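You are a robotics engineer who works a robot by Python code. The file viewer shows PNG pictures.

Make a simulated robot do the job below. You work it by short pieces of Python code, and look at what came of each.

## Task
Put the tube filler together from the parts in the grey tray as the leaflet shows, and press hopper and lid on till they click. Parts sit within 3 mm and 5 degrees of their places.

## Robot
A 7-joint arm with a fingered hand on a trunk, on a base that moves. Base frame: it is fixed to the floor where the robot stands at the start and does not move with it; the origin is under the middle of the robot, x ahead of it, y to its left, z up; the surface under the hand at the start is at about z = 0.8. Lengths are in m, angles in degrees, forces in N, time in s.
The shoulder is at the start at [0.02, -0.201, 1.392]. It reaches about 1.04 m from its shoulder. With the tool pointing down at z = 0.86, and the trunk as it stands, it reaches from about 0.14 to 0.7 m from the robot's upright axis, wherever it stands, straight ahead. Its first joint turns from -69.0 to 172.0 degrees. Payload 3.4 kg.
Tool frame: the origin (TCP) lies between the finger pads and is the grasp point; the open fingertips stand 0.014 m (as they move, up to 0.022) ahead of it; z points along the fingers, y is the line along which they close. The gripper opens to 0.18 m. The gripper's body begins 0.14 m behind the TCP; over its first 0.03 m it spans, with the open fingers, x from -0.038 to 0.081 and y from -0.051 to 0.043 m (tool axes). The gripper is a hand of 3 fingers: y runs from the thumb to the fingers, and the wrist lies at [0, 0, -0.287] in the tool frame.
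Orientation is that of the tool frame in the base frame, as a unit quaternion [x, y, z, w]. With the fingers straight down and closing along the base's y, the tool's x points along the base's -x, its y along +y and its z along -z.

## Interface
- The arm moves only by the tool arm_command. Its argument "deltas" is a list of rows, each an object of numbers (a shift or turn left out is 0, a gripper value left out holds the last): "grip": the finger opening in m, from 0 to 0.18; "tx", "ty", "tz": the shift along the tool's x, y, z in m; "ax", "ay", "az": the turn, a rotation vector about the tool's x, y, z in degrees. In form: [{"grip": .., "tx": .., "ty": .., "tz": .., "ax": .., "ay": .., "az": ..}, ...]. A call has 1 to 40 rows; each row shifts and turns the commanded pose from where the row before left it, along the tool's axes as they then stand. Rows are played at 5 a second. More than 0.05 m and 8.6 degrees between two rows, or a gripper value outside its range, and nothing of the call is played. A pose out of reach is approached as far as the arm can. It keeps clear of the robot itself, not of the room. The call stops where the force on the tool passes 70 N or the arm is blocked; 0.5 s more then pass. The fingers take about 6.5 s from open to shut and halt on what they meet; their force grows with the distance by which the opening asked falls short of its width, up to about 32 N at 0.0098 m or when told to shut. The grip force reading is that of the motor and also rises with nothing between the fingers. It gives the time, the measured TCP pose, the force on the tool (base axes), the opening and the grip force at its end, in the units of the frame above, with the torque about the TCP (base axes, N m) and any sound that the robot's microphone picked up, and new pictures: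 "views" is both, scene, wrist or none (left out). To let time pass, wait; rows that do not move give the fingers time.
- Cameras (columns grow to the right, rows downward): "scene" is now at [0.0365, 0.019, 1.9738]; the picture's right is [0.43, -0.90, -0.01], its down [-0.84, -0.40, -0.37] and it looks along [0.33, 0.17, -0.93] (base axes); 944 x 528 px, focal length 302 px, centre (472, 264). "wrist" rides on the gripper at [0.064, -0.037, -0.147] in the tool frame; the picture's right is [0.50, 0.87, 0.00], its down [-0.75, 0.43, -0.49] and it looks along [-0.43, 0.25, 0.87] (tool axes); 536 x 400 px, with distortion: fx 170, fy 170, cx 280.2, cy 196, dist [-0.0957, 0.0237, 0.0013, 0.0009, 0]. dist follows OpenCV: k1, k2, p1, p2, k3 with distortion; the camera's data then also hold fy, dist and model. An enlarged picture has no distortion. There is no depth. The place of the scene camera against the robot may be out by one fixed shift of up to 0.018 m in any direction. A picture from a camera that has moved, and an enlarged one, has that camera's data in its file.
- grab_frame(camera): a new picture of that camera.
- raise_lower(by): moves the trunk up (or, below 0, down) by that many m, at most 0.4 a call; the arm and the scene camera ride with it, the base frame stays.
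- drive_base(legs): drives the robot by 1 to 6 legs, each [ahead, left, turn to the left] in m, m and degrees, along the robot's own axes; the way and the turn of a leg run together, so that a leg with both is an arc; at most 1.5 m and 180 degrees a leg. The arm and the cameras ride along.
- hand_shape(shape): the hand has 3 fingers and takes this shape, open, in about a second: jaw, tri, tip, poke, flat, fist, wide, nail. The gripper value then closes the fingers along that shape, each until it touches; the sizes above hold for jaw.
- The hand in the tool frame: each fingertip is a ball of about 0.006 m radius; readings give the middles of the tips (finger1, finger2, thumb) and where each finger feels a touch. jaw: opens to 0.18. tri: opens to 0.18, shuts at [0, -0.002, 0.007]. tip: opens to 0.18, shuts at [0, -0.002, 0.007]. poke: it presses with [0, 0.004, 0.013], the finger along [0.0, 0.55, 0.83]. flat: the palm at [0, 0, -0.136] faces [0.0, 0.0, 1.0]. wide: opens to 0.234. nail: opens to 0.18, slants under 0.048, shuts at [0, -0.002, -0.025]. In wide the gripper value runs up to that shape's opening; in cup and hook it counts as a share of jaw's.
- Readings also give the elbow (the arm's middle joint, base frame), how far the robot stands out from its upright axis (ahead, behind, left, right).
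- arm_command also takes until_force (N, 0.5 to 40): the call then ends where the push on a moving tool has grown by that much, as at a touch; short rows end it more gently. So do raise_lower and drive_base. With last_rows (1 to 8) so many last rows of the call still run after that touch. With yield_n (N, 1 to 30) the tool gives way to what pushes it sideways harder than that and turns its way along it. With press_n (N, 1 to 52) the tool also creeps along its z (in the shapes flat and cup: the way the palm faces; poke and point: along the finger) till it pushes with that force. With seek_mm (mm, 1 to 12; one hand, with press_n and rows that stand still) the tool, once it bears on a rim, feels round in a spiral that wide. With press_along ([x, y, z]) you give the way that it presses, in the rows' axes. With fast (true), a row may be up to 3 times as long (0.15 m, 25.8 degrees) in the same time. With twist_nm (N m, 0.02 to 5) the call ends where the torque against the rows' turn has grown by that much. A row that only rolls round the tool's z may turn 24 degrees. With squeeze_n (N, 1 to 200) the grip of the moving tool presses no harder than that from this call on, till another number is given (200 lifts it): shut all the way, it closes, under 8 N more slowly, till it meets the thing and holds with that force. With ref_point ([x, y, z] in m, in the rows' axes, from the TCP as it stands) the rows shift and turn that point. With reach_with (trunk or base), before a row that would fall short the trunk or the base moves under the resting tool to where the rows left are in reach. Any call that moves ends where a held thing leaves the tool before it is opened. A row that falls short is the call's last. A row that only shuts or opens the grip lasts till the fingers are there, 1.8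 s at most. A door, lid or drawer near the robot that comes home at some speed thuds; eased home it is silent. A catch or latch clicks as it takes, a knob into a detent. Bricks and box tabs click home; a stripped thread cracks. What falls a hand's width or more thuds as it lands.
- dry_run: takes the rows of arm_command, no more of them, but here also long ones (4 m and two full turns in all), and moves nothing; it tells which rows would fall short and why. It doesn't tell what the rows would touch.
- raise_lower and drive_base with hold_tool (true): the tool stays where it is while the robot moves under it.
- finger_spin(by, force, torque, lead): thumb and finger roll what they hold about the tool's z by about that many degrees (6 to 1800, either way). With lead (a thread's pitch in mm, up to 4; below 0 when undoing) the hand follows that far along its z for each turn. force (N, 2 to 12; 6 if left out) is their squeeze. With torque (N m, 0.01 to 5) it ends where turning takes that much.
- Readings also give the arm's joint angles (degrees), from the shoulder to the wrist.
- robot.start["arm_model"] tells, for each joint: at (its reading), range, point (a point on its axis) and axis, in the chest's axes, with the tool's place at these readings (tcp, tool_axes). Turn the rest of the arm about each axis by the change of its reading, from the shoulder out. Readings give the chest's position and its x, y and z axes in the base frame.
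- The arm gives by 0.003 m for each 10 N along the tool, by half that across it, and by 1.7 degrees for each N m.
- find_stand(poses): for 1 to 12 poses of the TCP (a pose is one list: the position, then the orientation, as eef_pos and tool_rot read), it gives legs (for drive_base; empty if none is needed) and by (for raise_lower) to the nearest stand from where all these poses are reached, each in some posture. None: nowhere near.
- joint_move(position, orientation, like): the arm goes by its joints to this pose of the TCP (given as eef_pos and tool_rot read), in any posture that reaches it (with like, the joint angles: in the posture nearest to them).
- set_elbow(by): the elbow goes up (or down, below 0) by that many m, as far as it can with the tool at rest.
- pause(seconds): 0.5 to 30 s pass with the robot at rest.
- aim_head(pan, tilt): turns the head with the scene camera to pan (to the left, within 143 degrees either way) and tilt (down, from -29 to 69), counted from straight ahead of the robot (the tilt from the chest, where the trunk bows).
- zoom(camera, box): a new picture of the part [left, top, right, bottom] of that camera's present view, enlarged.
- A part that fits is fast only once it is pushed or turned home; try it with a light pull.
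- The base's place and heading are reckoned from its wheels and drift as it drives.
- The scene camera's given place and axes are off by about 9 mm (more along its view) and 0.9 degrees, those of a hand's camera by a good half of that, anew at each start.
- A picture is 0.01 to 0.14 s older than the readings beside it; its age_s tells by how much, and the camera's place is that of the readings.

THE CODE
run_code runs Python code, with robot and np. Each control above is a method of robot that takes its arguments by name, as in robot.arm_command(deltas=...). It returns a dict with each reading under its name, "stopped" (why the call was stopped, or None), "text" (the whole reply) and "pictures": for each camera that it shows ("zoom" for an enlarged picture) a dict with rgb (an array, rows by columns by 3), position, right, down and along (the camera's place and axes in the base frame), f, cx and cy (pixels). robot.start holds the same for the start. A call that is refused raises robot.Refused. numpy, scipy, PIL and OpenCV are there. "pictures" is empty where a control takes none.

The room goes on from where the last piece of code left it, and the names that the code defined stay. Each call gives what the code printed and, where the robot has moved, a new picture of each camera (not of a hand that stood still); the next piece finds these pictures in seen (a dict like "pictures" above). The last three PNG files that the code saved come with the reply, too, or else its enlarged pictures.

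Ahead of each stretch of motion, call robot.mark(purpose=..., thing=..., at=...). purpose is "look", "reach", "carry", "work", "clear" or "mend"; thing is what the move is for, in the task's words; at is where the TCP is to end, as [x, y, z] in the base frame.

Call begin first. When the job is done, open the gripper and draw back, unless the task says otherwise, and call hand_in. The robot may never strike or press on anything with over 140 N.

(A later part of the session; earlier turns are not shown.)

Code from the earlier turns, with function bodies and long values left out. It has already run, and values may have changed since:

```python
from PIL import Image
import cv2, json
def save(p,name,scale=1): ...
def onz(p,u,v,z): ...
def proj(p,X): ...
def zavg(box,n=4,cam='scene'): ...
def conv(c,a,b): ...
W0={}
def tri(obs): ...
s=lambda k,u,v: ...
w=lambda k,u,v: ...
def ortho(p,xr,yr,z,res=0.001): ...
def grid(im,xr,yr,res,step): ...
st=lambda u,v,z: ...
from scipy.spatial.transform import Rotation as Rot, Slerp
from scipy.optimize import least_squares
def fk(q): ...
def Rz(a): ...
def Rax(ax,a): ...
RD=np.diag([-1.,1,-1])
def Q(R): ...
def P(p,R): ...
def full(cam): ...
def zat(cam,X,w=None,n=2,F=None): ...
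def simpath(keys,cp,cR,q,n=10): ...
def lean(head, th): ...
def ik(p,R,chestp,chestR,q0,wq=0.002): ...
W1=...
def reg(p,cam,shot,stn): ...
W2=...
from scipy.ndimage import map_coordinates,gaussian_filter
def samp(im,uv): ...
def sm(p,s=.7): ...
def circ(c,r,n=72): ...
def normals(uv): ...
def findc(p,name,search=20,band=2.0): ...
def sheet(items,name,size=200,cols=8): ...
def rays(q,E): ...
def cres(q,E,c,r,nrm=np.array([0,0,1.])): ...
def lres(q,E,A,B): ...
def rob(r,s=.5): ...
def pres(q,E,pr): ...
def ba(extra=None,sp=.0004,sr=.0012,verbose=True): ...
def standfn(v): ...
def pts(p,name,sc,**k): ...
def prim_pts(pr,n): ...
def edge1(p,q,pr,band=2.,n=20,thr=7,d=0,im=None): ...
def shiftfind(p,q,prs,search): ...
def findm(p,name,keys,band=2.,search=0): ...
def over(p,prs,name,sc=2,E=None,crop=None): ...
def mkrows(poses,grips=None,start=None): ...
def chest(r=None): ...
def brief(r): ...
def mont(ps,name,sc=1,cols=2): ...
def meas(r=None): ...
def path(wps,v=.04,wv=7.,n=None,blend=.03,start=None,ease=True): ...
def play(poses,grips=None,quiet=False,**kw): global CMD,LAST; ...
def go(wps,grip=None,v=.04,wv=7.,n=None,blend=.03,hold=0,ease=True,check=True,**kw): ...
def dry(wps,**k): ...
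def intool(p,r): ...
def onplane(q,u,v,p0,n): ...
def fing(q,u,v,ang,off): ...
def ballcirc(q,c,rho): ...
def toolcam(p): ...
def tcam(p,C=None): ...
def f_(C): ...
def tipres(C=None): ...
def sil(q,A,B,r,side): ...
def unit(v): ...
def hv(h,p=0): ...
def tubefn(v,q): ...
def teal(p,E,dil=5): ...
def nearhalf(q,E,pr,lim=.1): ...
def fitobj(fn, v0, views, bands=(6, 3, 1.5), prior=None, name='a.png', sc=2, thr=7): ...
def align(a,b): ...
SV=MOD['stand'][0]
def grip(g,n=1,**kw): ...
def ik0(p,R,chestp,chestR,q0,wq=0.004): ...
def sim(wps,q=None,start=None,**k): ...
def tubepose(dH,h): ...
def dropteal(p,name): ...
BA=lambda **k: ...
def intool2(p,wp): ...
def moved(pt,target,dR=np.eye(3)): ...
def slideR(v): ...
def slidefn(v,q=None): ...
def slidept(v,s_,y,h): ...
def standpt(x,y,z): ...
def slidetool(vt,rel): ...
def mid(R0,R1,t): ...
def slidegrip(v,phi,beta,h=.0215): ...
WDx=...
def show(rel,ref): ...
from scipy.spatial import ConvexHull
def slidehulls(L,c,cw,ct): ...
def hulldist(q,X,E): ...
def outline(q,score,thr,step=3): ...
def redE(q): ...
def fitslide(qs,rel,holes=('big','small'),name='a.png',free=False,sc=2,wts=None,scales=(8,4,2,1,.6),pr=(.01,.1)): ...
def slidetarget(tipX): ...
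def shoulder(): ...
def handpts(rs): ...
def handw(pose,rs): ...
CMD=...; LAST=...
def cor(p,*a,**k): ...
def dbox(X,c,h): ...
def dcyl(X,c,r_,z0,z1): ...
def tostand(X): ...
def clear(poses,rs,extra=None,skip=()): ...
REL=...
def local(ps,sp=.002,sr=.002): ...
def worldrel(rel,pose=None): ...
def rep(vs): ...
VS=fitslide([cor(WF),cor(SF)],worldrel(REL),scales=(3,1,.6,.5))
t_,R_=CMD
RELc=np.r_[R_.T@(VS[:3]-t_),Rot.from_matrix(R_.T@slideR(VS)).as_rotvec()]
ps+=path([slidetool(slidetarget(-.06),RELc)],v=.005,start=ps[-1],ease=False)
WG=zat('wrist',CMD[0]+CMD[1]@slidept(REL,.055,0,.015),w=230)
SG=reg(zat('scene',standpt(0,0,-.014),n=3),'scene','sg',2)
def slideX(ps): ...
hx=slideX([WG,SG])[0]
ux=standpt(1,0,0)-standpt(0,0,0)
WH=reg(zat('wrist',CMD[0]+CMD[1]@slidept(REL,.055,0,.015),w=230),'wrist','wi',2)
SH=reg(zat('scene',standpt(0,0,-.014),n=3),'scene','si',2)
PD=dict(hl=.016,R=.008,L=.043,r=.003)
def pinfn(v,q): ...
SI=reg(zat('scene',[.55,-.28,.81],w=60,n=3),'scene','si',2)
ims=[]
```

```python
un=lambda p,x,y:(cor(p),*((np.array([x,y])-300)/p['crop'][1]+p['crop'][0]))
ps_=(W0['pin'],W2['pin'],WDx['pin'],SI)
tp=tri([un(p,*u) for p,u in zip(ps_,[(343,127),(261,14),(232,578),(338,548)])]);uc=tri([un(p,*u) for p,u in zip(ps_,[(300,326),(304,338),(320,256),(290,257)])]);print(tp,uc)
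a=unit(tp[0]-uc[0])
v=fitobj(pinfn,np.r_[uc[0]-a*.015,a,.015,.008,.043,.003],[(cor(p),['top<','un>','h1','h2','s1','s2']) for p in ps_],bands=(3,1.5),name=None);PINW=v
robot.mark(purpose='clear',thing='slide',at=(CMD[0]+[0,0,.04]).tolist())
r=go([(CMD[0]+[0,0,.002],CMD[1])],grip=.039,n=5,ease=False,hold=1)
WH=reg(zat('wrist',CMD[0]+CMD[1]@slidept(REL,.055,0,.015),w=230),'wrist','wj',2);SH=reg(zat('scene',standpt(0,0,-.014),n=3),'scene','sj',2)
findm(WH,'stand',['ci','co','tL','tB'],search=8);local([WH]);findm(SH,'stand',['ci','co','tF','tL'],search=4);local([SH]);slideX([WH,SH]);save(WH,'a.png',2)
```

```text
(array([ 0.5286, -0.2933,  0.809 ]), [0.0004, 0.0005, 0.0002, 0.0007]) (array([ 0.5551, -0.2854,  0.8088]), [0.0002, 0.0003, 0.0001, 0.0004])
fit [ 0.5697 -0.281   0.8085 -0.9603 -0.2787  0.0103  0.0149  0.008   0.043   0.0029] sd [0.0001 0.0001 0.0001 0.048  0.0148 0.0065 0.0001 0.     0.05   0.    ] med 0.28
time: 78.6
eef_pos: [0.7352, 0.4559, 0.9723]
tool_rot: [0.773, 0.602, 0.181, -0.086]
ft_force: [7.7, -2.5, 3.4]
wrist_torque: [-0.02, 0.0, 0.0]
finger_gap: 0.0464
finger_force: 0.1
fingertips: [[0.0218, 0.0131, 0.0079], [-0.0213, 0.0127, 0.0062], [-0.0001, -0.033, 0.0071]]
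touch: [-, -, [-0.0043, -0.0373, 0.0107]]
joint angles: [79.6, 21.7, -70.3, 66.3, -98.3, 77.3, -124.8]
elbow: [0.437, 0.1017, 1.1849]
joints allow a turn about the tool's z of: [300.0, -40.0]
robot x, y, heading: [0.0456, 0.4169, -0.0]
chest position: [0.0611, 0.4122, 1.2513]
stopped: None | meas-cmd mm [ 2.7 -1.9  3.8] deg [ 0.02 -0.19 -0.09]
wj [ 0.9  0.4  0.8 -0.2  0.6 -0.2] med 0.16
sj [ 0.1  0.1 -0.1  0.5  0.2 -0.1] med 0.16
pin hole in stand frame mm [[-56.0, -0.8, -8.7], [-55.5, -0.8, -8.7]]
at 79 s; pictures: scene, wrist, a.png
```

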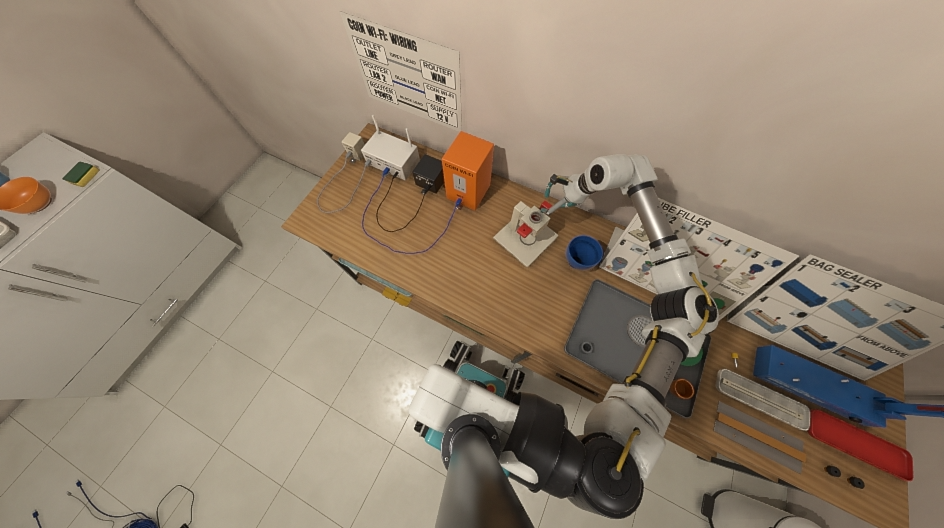

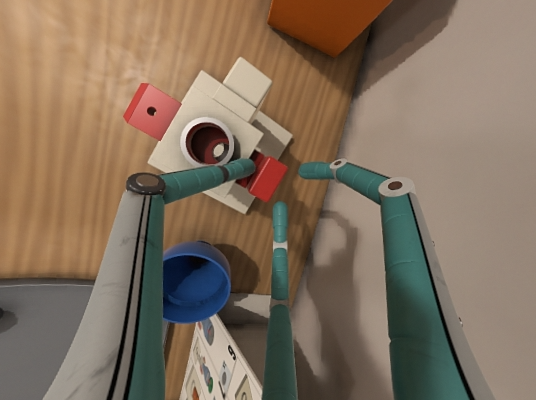

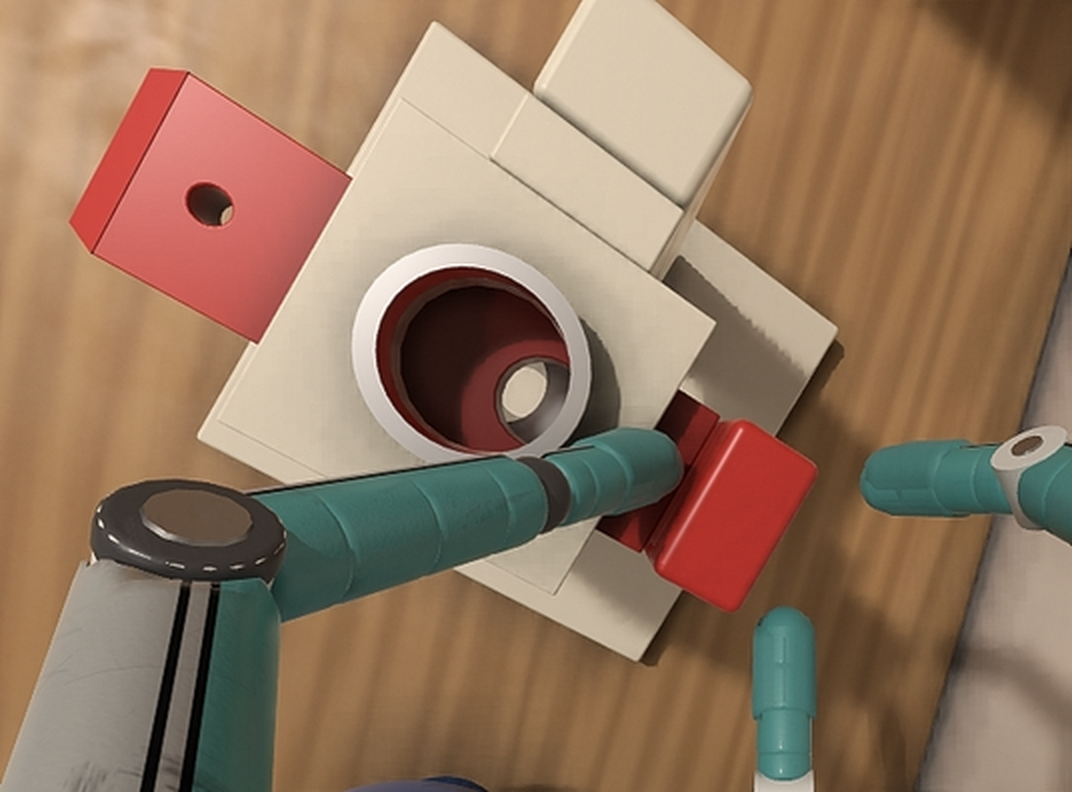

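```python
PD=dict(hl=.015,R=.008,L=.043,r=.0029)
a=unit(PINW[3:6]*[1,1,0]);hd=np.degrees(np.arctan2(-a[1],-a[0]));RP=lean(hd-90,3)@Rz(90+hd)@RD
GP=PINW[:3]+a*.011-RP@np.array([0,0,.007]);print(GP,hd,np.linalg.norm(GP-RP[:,2]*.287-shoulder()))
clear([(GP,RP)],.021)
c0,R0=CMD
wp=[(c0+ux*.002+[0,0,.03],R0),(c0+[-.02,-.05,.07],mid(R0,RP,.08)),(np.array([.58,.0,.98]),mid(R0,RP,.7)),(GP+[-.003,.02,.11],RP),(GP+[0,0,.04],RP)]
ps=path(wp[:1],v=.01,ease=False);ps+=path(wp[1:],v=.045,wv=7.5,start=ps[-1])
c_=clear(ps[3:],.03);sim(wp+[(GP,RP)]);dry(wp+[(GP,RP)])
HOLE=standpt(-.0557,-.0005,-SV[7]+.012)
for H in (0,10,20):
    Ri=Rz(H-hd)@align(a,[0,0,-1])@RP;pi_=HOLE+[0,0,.043-.011]-Ri@np.array([0,0,.007])
    w2=[(GP,RP),(GP+[0,.02,.09],RP),(np.array([.58,.15,1.0]),mid(RP,Ri,.3)),(pi_+[-.03,-.03,.04],Ri),(pi_+[0,0,.008],Ri),(pi_-[0,0,.016],Ri)]
    sim(wp+w2);dry(wp+w2);clear(w2[-1:],.022)
```

```text
[ 0.559  -0.2837  0.8155] 16.185536309006732 0.6980189439897618
clearance mm {'head': 678.5, 'column': 750.3, 'collar': 697.6, 'wall': 258.9, 'leaflet': 47.1, 'hopper': 472.7, 'table': 0.9, 'sealer': 2.0}
clearance mm {'head': 26.6, 'column': 44.8, 'collar': 21.4, 'wall': 118.0, 'leaflet': 62.8, 'hopper': 92.8, 'table': 40.5, 'sealer': 9.9}
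[ 63.  68. -69.  39. -94.  76. -46.] travel [25. 67.  7. 90. 11. 23. 96.] maxstep 4 err 0.0000 elbow [ 0.24 -0.13  1.18]
every row is in reach
[ 102.  -23. -140.  105. -152.  112.  151.] travel [ 97. 185.  88. 228. 106.  79. 296.] maxstep 19 err 0.0003 elbow [0.42 0.39 1.29]
every row is in reach
clearance mm {'head': 8.4, 'column': 39.7, 'collar': 26.8, 'wall': 269.1, 'leaflet': 284.3, 'hopper': 127.9, 'table': 119.3, 'sealer': 777.4}
[ 102.  -18. -142.  113. -164.  111.  151.] travel [109. 181.  91. 222.  90.  87. 293.] maxstep 39 err 0.0010 elbow [0.44 0.36 1.29]
every row is in reach
clearance mm {'head': 5.0, 'column': 43.3, 'collar': 23.2, 'wall': 267.7, 'leaflet': 277.0, 'hopper': 120.7, 'table': 119.3, 'sealer': 749.7}
[ -14.  -10.  -15.  117. -164.   15.  -29.] travel [127. 177.  95. 218.  88. 112. 304.] maxstep 50 err 0.0035 elbow [0.01 0.29 0.88]
would fall short: row 24, 25, 26, 27 (row 24: joint 4, 5 at its end (1 is at the shoulder); short by 0.033 m and 7.0 degrees; another posture of the arm reaches the last pose; with reach_with the robot looks for a place from which the rows are in reach)
clearance mm {'head': 1.9, 'column': 46.9, 'collar': 19.7, 'wall': 264.1, 'leaflet': 265.1, 'hopper': 109.6, 'table': 119.3, 'sealer': 724.4}
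at 85 s; pictures: scene, wrist
```

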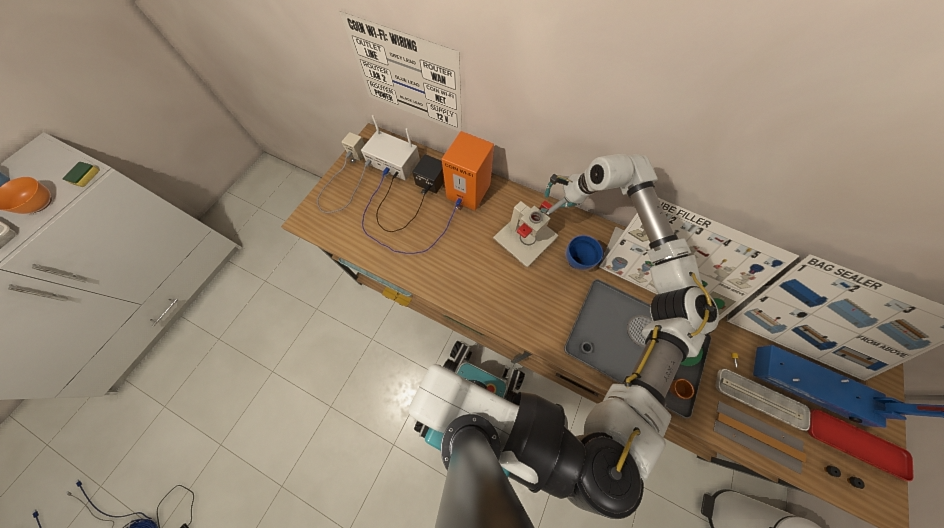

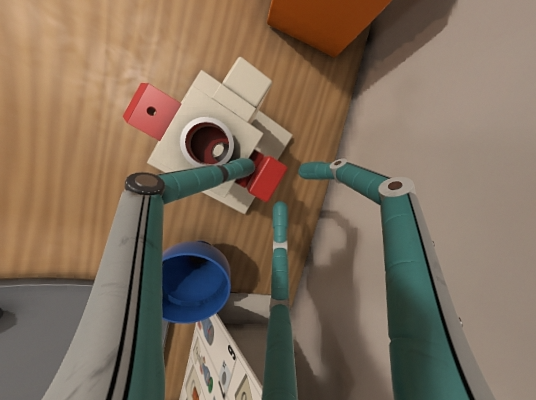

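```python
r=play(ps[:3],quiet=True);print(r['stopped'],r['ft_force'],r['fingertips'])
robot.mark(purpose='reach',thing='pin',at=GP.tolist())
r=play(ps[3:],[.028]*len(ps[3:]))
WK=reg(zat('wrist',PINW[:3]+a*.02),'wrist','wk',2);WK2=reg(zat('wrist',[.56,-.33,.85],w=200),'wrist','wk',2);print(toolcam(WK)[0]-CMD[0])
t_,R_=CMD;v=fitobj(pinfn,np.r_[R_.T@(PINW[:3]-t_),R_.T@a],[(tcam(WK),['top<','un<','h1','h2','s1','s2'])],bands=(14,8,4,2),prior=[.01,.01,.002,.05,.05,.01]);print(t_+R_@v[:3]-PINW[:3],R_@unit(v[3:])-a)
SK=reg(zat('scene',standpt(0,-.05,-.03),n=3),'scene','sk',2);print(findm(SK,'stand',['ci','co','tF','tL'],search=6),findc(SK,'hopper',6));over(SK,standfn(SV).values(),'b.png',1.5)
```

```text
None [-0.6, -0.1, 0.4] [[0.0218, 0.0131, 0.0079], [-0.0213, 0.0127, 0.0062], [0.001, -0.0259, 0.0074]]
time: 95.0
eef_pos: [0.562, -0.283, 0.8581]
tool_rot: [0.8, -0.599, 0.022, 0.014]
ft_force: [-0.2, 0.3, 0.6]
wrist_torque: [0.0, 0.0, -0.01]
finger_gap: 0.0268
finger_force: 0.1
fingertips: [[0.0164, 0.0091, 0.0071], [-0.0179, 0.0099, 0.0084], [0.0004, -0.0202, 0.0074]]
joint angles: [66.9, 70.7, -67.7, 45.7, -97.3, 80.9, -42.2]
elbow: [0.2244, -0.1387, 1.199]
joints allow a turn about the tool's z of: [210.0, -120.0]
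robot x, y, heading: [0.0456, 0.4169, -0.0]
chest position: [0.0592, 0.4083, 1.2512]
stopped: None | meas-cmd mm [3.  0.7 2.6] deg [ 0.08 -0.21  0.17]
[ 0.0023 -0.0003  0.0014]
fit [-0.0013 -0.011   0.0475  0.0297  0.9991  0.0007] sd [0.0003 0.0002 0.0009 0.0058 0.05   0.0097] med 0.48
[ 0.0003 -0.0008 -0.0005] [ 0.0087 -0.0284  0.0009]
[-1.  1.] [0. 1.]
at 95 s; pictures: scene, wrist, a.png, b.png
```

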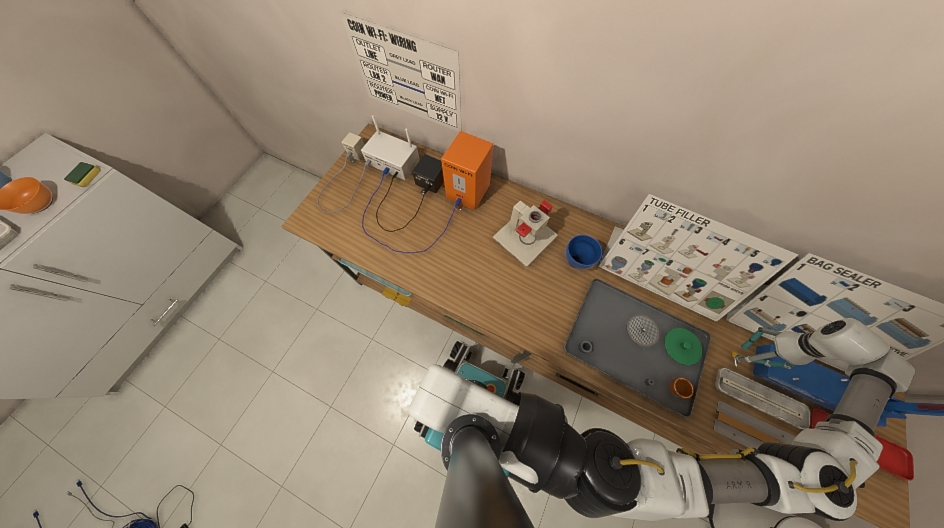

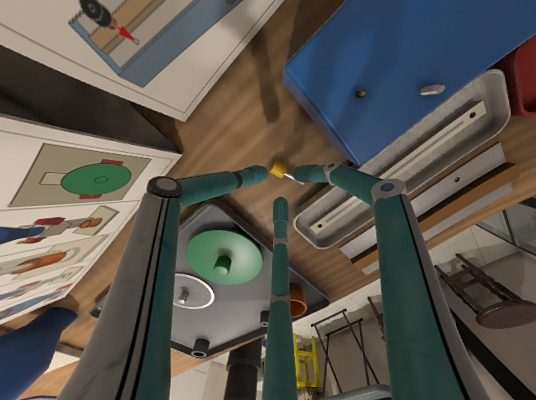

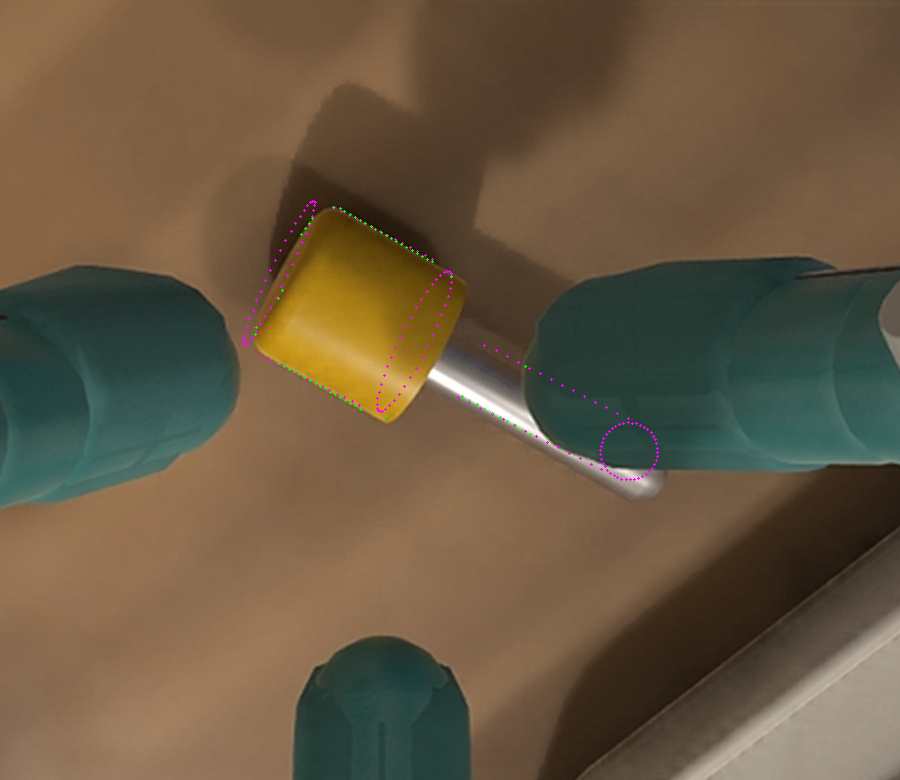

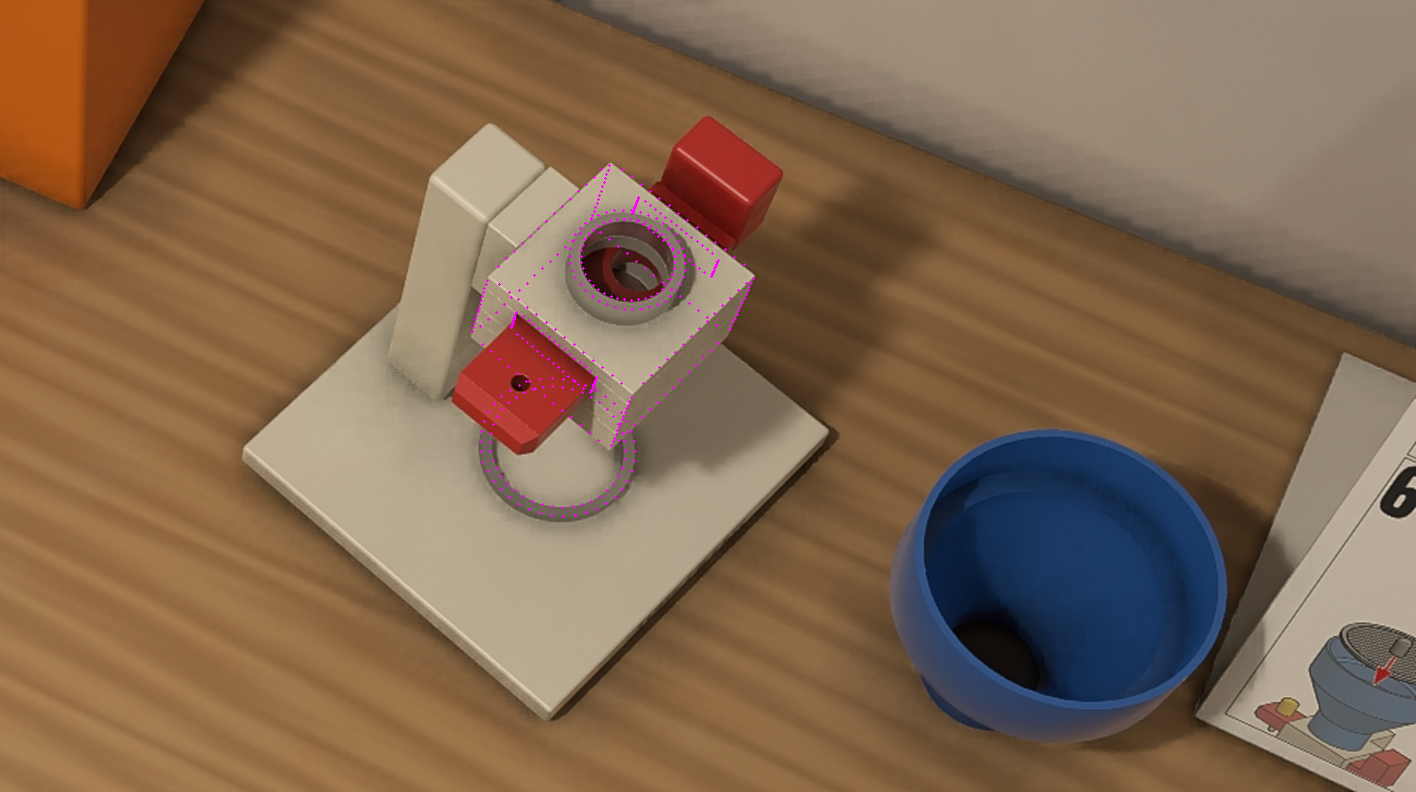

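```python
def frame(a):
    a=unit(a);b=unit(np.cross(a,[0,0,1] if abs(a[2])<.9 else [1,0,0]));return np.stack([b,np.cross(a,b),a],1)
def revolve(prof,n=48): return np.vstack([circ([0,0,z],r_,n) for r_,z in prof])
PINH=revolve([(.007,0),(.0077,.0003),(.008,.001),(.008,.0145),(.0075,.015)]);PINS=revolve([(.0029,.015),(.0029,.041),(.0018,.043)],24)
def yelE(q):
    im=gaussian_filter(q['rgb'].astype(float),(.7,.7,0));return outline(q,(im[...,1]-im[...,2])/(im[...,1]+12),.52,2)
def fitrev(qs,v0,hulls,efn,fn=None,keys=(),prior=(.01,.01,.01,.1,.1,.1),name='a.png',scales=(10,5,2,1,.6),sc=2,draw=(),extra=None):
    v=np.array(v0[:6],float);v[3:]=unit(v[3:]);v00=v.copy();Es=[efn(q) for q in qs]
    def sd_(x,q,E): R=frame(x[3:]);return np.min([hulldist(q,x[:3]+X@R.T,E) for X in hulls],0)
    for b in scales:
        O=[]
        for q in qs:
            for k in (keys if b<6 else ()):
                kk=k.rstrip('<>');pr=fn(v,q)[kk];E=edge1(q,q,pr,1.5+b)
                if len(E): E=E[~teal(q,E,9)]
                if len(E) and k[-1]=='<': E=E[nearhalf(q,E,pr)]
                if len(E) and k[-1]=='>': E=E[~nearhalf(q,E,pr,-.1)]
                O.append((q,kk,E))
        Eu=[E[abs(sd_(v,q,E))<4*b+1] for q,E in zip(qs,Es)]
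        def f(x): return np.concatenate([rob(sd_(x,q,E),b) for q,E in zip(qs,Eu)]+[rob(pres(q,E,fn(x,q)[k]),b) for q,k,E in O]+[(x-v00)/prior,[(np.linalg.norm(x[3:])-1)*100]]+([extra(x)] if extra else []))
        r=least_squares(f,v,x_scale=.001);v=r.x
    print('fit',v,'sd',np.sqrt(np.diag(np.linalg.inv(r.jac.T@r.jac))),'med',np.median(abs(r.fun)).round(2));ims=[]
    for q,E in zip(qs,Eu):
        im=cv2.resize(q['rgb'],None,fx=sc,fy=sc,interpolation=cv2.INTER_CUBIC);R=frame(v[3:]);U=[]
        for X in list(hulls)+list(draw):
            u=proj(q,v[:3]+X@R.T)*sc;U.append(u);cv2.polylines(im,[((u[ConvexHull(u).vertices]-.5)*16).astype(np.int32)],True,(0,255,255),1,cv2.LINE_AA,4)
        for u in np.vstack([E]+[e for q_,k,e in O if q_ is q])*sc: cv2.circle(im,(int(u[0]),int(u[1])),1,(255,0,255),-1)
        U=np.vstack(U);c=(U.max(0)+U.min(0))/2;x0=int(np.clip(c[0]-450,0,im.shape[1]-900));y0=int(np.clip(c[1]-390,0,im.shape[0]-780));ims.append(im[y0:y0+780,x0:x0+900])
    if name: mont(ims,name,1,min(2,len(ims)))
    return v
def resync(p): 
    global CMD
    CMD=[(meas()[0]+toolcam(p)[0])/2,CMD[1]]
resync(WK);t_,R_=CMD
VP=fitrev([tcam(WK)],np.r_[R_.T@(PINW[:3]-t_),R_.T@a],[PINH],yelE,pinfn,['s1','s2'],prior=[.01,.01,.002,.05,.05,.005],draw=[PINS]);print(t_+R_@VP[:3]-PINW[:3],R_@VP[3:]-a)
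xr,yr=(.48,.66),(-.40,-.26)
Image.fromarray(np.hstack([grid(ortho(cor(WK2),xr,yr,z,.00025),xr,yr,.00025,.01) for z in (.801,.866)])).save('b.png')
WL=zat('wrist',[.69,-.165,.87],w=200);save(WL,'c.png',2.5)
```

```text
fit [-0.001  -0.0096  0.0472 -0.0121  0.9999 -0.0001] sd [0.0002 0.0001 0.0005 0.0052 0.0098 0.0047] med 0.22
[ 0.0017 -0.0013  0.0018] [-0.0033  0.0116 -0.0005]
at 95 s; pictures: a.png, b.png, c.png
```

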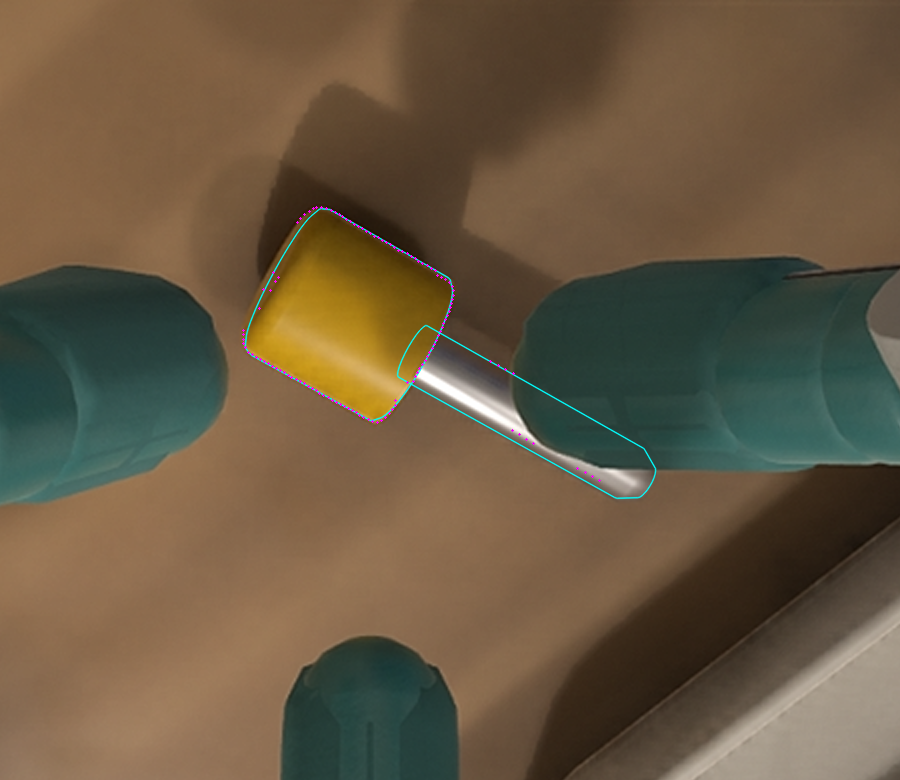

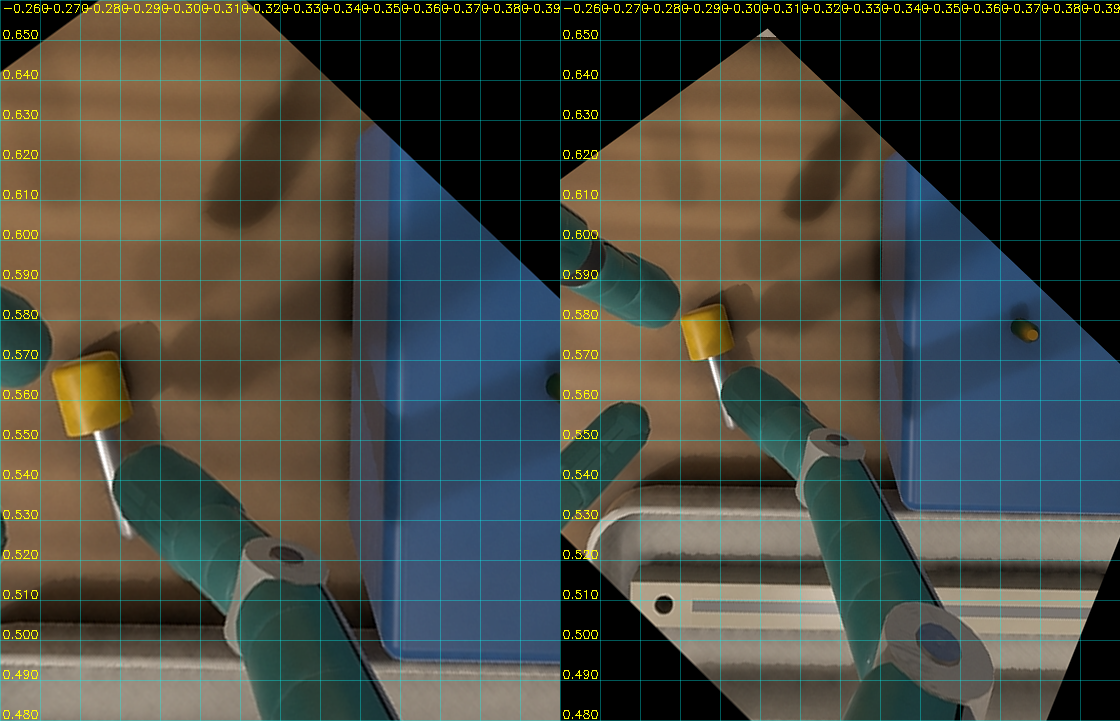

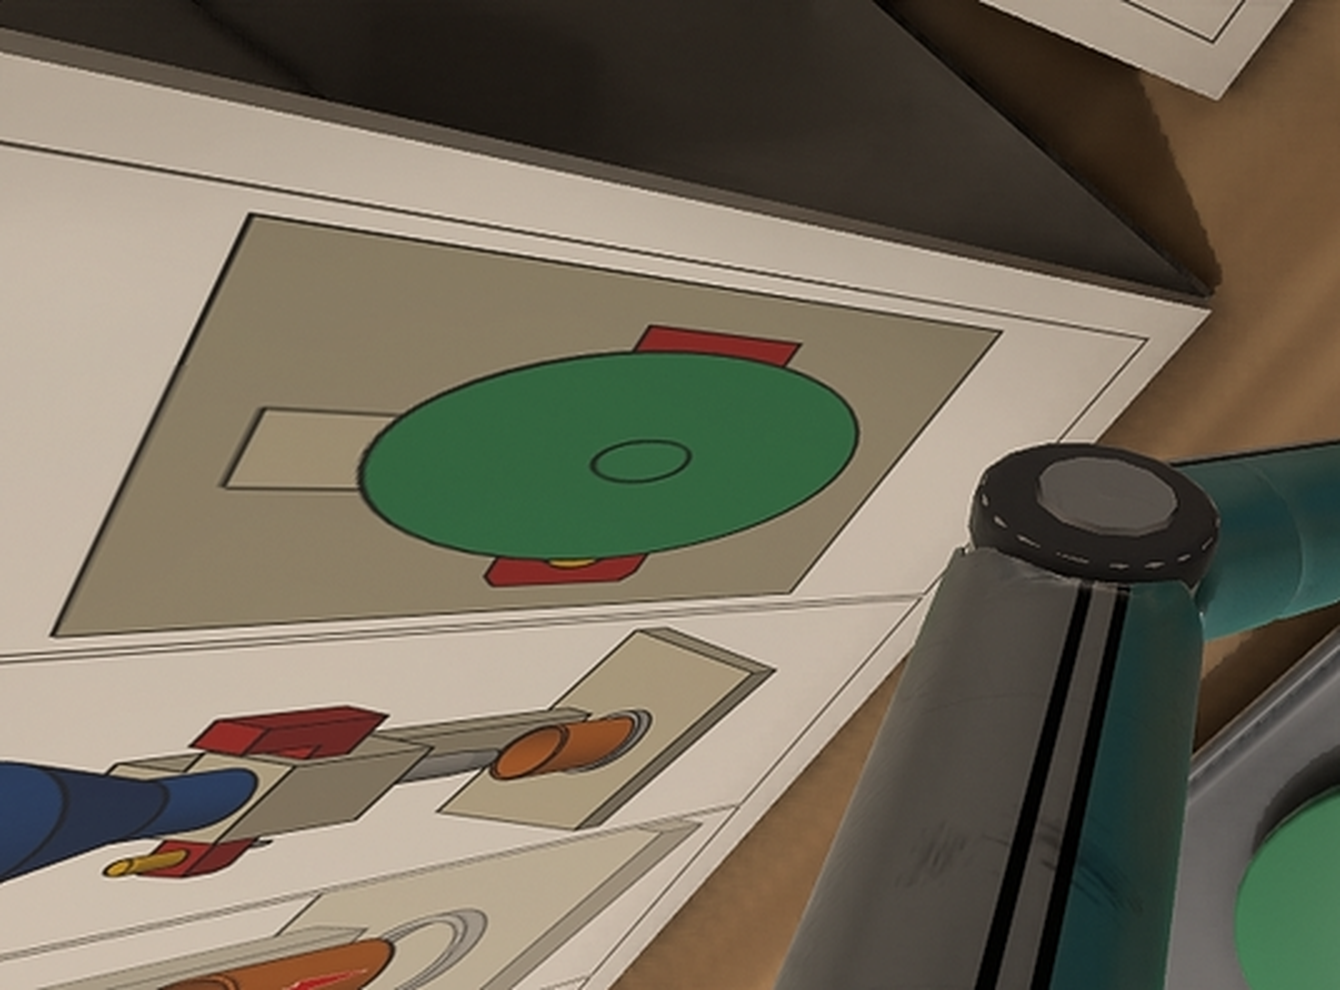

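```python
Hm=cv2.getPerspectiveTransform(np.float32([[249,214],[1002,331],[790,592],[53,635]]),np.float32([[90,90],[90,-70],[-90,-70],[-90,90]]))
print('leaflet: handle end, tip, pin edge, knob',cv2.perspectiveTransform(np.float32([[[650,325],[801,344],[493,586],[622,581],[570,566],[643,461]]]),Hm)[0].round(1).tolist())
Fp=t_+R_@VP[:3];Fp=onz(cor(WK),*proj(cor(WK),Fp)[0],.8094);ap=unit(a+R_@VP[3:])
GP=Fp+ap*.0108-RP@np.array([-.0004,0,.0072]);clear([(GP,RP)],.02)
r=go([(GP+[0,.001,.012],RP),(GP,RP)],v=.005,blend=.004,until_force=2.5,quiet=True);print(r['ft_force'],r['stopped'],r['eef_pos'],CMD[0],r.get('touch'))
WM=zat('wrist',Fp+a*.018);t_,R_=CMD
VP=fitrev([tcam(WM)],np.r_[R_.T@(Fp-t_),R_.T@a],[PINH],yelE,pinfn,['s1','s2'],prior=[.01,.01,.002,.05,.05,.005],draw=[PINS])
```

```text
leaflet: handle end, tip, pin edge, knob [[68.9000015258789, 18.5], [68.69999694824219, -17.600000381469727], [-74.69999694824219, 15.100000381469727], [-75.19999694824219, -15.899999618530273], [-63.70000076293945, 0.10000000149011612], [0.0, 0.20000000298023224]]
clearance mm {'head': 679.6, 'column': 751.3, 'collar': 698.7, 'wall': 257.1, 'leaflet': 46.5, 'hopper': 473.9, 'table': 2.1, 'sealer': 1.6}
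[-0.2, -0.8, -0.5] None [0.5612, -0.2865, 0.8162] [ 0.5608 -0.285   0.8166] None
fit [-0.0008 -0.0111  0.0073 -0.0144  0.9999 -0.0026] sd [0.0002 0.0001 0.0005 0.0033 0.0098 0.0047] med 0.26
at 98 s; pictures: scene, wrist, a.png
```

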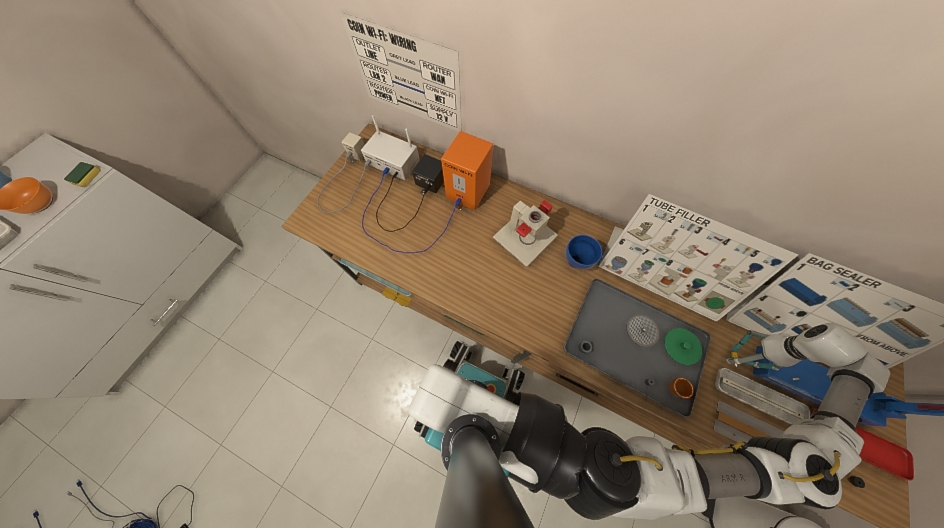

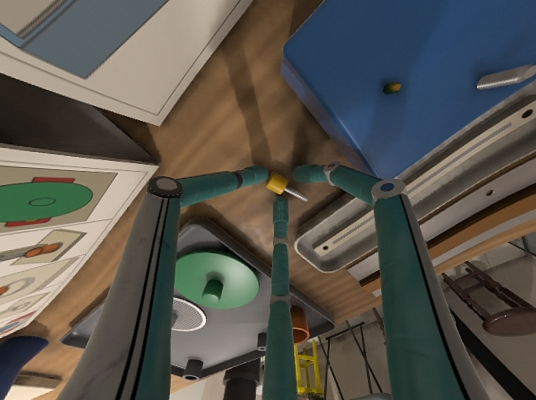

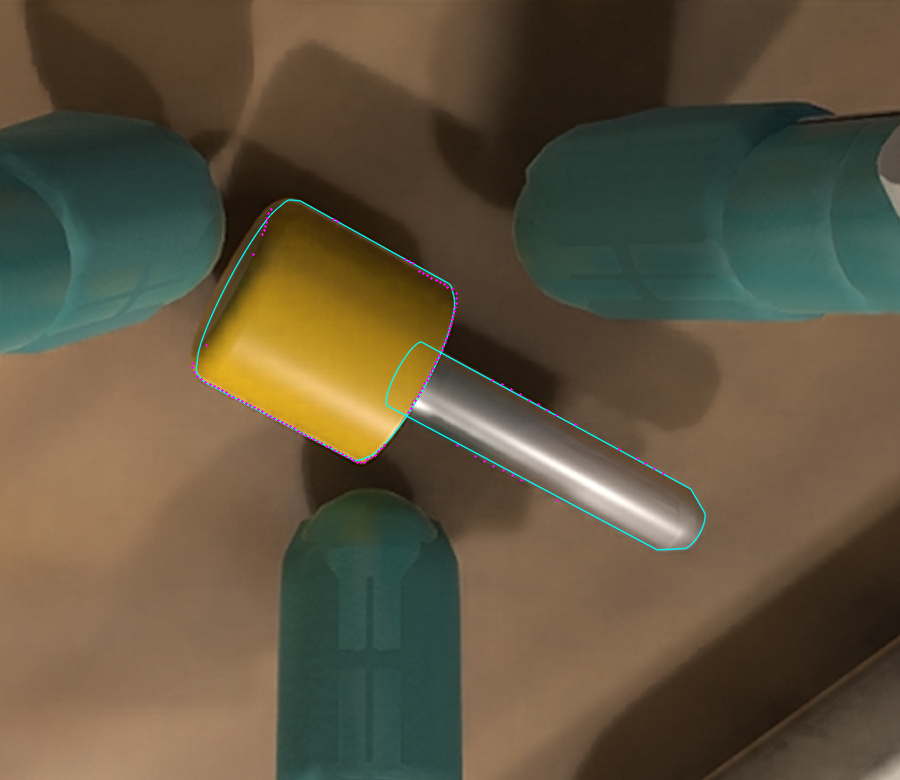

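```python
r=grip(0,3,squeeze_n=4)
PD=dict(hl=.015,R=.008,L=.043,r=.003);PINS=revolve([(.003,.015),(.003,.041),(.0018,.043)],24)
WM=zat('wrist',Fp+a*.018)
VP=fitrev([tcam(WM)],VP,[PINH],yelE,pinfn,['s1','s2'],prior=[.01,.01,.003,.2,.2,.05],draw=[PINS],scales=(20,10,5,2,1,.6))
```

```text
time: 99.2
eef_pos: [0.5613, -0.2865, 0.816]
tool_rot: [0.8, -0.6, 0.022, 0.014]
ft_force: [-0.1, 0.1, -0.1]
mean force: [-0.04, -0.02, -0.09]
wrist_torque: [0.0, -0.01, 0.01]
finger_gap: 0.0167
finger_force: 3.6
fingertips: [[0.0114, 0.0071, 0.0071], [-0.0133, 0.0085, 0.0077], [0.0002, -0.0146, 0.0072]]
touch: [[0.0069, 0.0062, 0.0072], [-0.0089, 0.007, 0.0082], [-0.0006, -0.0098, 0.0064]]
joint angles: [63.1, 68.6, -67.8, 42.2, -95.6, 76.7, -43.8]
elbow: [0.2323, -0.1292, 1.1786]
joints allow a turn about the tool's z of: [210.0, -120.0]
robot x, y, heading: [0.0456, 0.4169, -0.0]
chest position: [0.0593, 0.4083, 1.2512]
stopped: None | meas-cmd mm [ 0.5 -1.5 -0.6] deg [ 0.08 -0.21  0.08]
fit [ 0.0006 -0.0075  0.0065  0.0128  0.994  -0.1048] sd [0.0002 0.0001 0.0005 0.0064 0.0101 0.014 ] med 0.35
at 99 s; pictures: scene, wrist, a.png
```

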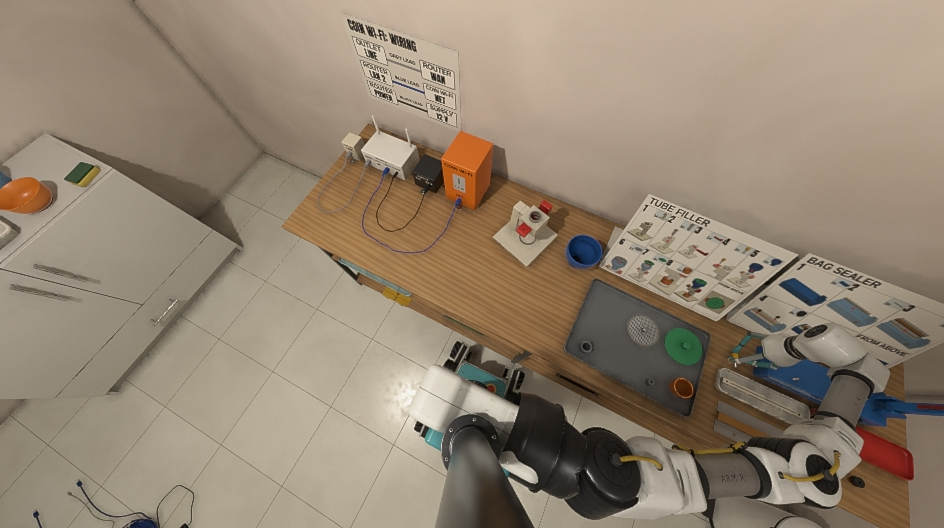

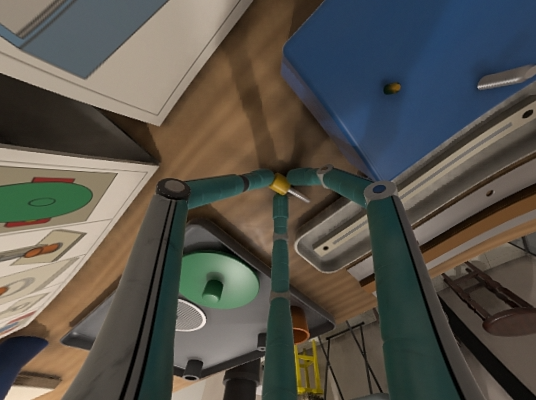

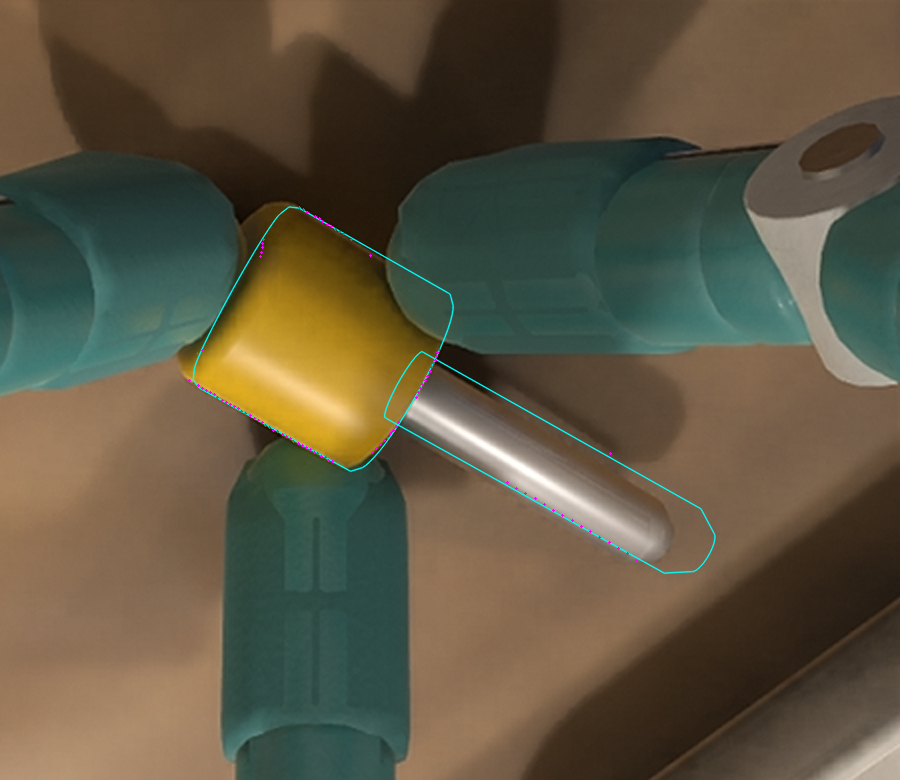

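```python
PD=dict(hl=.016,R=.008,L=.044,r=.003)
PINH=revolve([(.0065,0),(.0076,.0004),(.008,.0015),(.008,.0155),(.0075,.016)]);PINS=revolve([(.003,.016),(.003,.042),(.0018,.044)],24)
def pinfn(v,q):
    F=v[:3];a=unit(v[3:6]);R=.008;r=.003
    return {'top':('c',F+a*.0004,.0076,a),'un':('c',F+a*.0158,.0079,a),'h1':sil(q,F+a*.002,F+a*.015,R,1),'h2':sil(q,F+a*.002,F+a*.015,R,-1),'s1':sil(q,F+a*.02,F+a*.042,r,1),'s2':sil(q,F+a*.02,F+a*.042,r,-1),'tip':('c',F+a*.044,.0018,a)}
def touchres(T):
    T=np.array(T)
    def f(x):
        a=unit(x[3:]);return np.r_[(x[:3]+a*.016-(T[0]+T[1])/2)/.0007,(T[2]-x[:3])@a/.0007]
    return f
VP=fitrev([tcam(WM)],[-.001,-.0098,.005,0,.985,.17],[PINH],yelE,pinfn,['s1','s2','tip<','h1','h2'],prior=[.01,.01,.003,.2,.2,.1],draw=[PINS],scales=(5,2,1,.6),extra=touchres(LAST['touch']))
local([SK]);hl_=slideX([SK]);HOLE=standpt(*hl_)
def pinpose(H,h,v=None):
    v=VP if v is None else v;a=unit(v[3:]);R=align(RP@a,[0,0,-1])@RP;R=Rz(H-np.degrees(np.arctan2(R[1,2],R[0,2])))@R
    return HOLE+[0,0,h]-R@(v[:3]+a*.044),R
for H in (15,28):
  for pm,Hm_,t in (([.66,0,1.0],30,.8),([.68,.1,1.0],35,.9),([.66,.1,1.0],20,1.),([.62,.2,1.0],45,.6),([.6,.15,1.0],H,.3)):
    p1,Ri=pinpose(H,.01);w2=[(GP+[0,.01,.09],RP),(np.array(pm),mid(RP,pinpose(Hm_,0)[1],t)),(p1+[-.01,-.06,.03],Ri),(p1,Ri)]
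    print(H,pm,end=' ');sim(w2);dry(w2+[pinpose(H,-.016)])
```

```text
fit [ 0.0009 -0.0093  0.0056 -0.0532  0.9901  0.1303] sd [0.0002 0.0001 0.0004 0.0037 0.0099 0.0067] med 0.55
sk [ 0.1 -0.2  0.   0.4  0.1 -0. ] med 0.13
pin hole in stand frame mm [[-55.4, -0.8, -8.7]]
15 [0.66, 0, 1.0] [  82.   21. -130.  122.  -24.  -94.  -62.] travel [139. 104. 102. 122. 339. 188. 310.] maxstep 89 err 0.0167 elbow [0.44 0.1  1.17]
would fall short: row 25, 26, 27 (row 25: the arm would meet the robot's body; short by 0.019 m and 1.0 degrees; another posture of the arm reaches the last pose; with reach_with the robot looks for a place from which the rows are in reach)
15 [0.68, 0.1, 1.0] [   3.    6.  -49.  118.  -48.  -48. -136.] travel [ 85. 109.  98. 112. 193. 148. 120.] maxstep 28 err 0.0012 elbow [0.1  0.2  0.87]
every row is in reach
15 [0.66, 0.1, 1.0] [  74.   24. -123.  121.  -28.  -91.  -70.] travel [132. 103. 126. 107. 201. 184. 192.] maxstep 59 err 0.0057 elbow [0.42 0.08 1.12]
would fall short: row 24, 25, 26 (row 24: the arm would meet the robot's body; short by 0.018 m and 0.0 degrees; another posture of the arm reaches the last pose; with reach_with the robot looks for a place from which the rows are in reach)
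15 [0.62, 0.2, 1.0] [ -17.  -23.  -11.  123. -164.   30.  -44.] travel [ 94. 128.  72. 115. 101. 112. 204.] maxstep 32 err 0.0094 elbow [-0.    0.37  0.91]
would fall short: row 22, 23, 24, 25 (row 22: the arm would meet the robot's body; short by 0.017 m and 3.0 degrees; another posture of the arm reaches the last pose; with reach_with the robot looks for a place from which the rows are in reach)
15 [0.6, 0.15, 1.0] [ 116.  -18. -143.  123. -161.   97.  154.] travel [109. 111.  92. 120.  79.  55. 208.] maxstep 78 err 0.0056 elbow [0.41 0.36 1.38]
would fall short: row 21, 22, 23, 24, 25, 27 (row 21: joint 5 at its end (1 is at the shoulder); short by 0.01 m and 2.0 degrees; another posture of the arm reaches the last pose; with reach_with the robot looks for a place from which the rows are in reach)
28 [0.66, 0, 1.0] [  87.   29. -135.  122.  -35.  -76.  -58.] travel [137.  95. 104. 116. 365. 169. 345.] maxstep 100 err 0.0232 elbow [0.42 0.05 1.2 ]
every row is in reach
28 [0.68, 0.1, 1.0] [   6.   16.  -48.  123.  -28.  -40. -144.] travel [ 84.  99.  92. 106. 174. 138. 120.] maxstep 26 err 0.0013 elbow [0.12 0.13 0.88]
every row is in reach
28 [0.66, 0.1, 1.0] [  79.   33. -126.  122.  -37.  -72.  -66.] travel [127.  94. 121. 103. 191. 165. 185.] maxstep 60 err 0.0060 elbow [0.4  0.03 1.16]
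every row is in reach
28 [0.62, 0.2, 1.0] [  -1.    5.  -18.  125. -164.   39.  -13.] travel [ 79. 100.  51. 109. 101.  82. 163.] maxstep 15 err 0.0002 elbow [0.09 0.19 0.87]
every row is in reach
28 [0.6, 0.15, 1.0] [  -1.    5.  -18.  125. -164.   39.  -13.] travel [ 86.  88.  50. 113.  78.  56. 176.] maxstep 19 err 0.0004 elbow [0.09 0.19 0.87]
every row is in reach
at 99 s; pictures: scene, wrist, a.png
```

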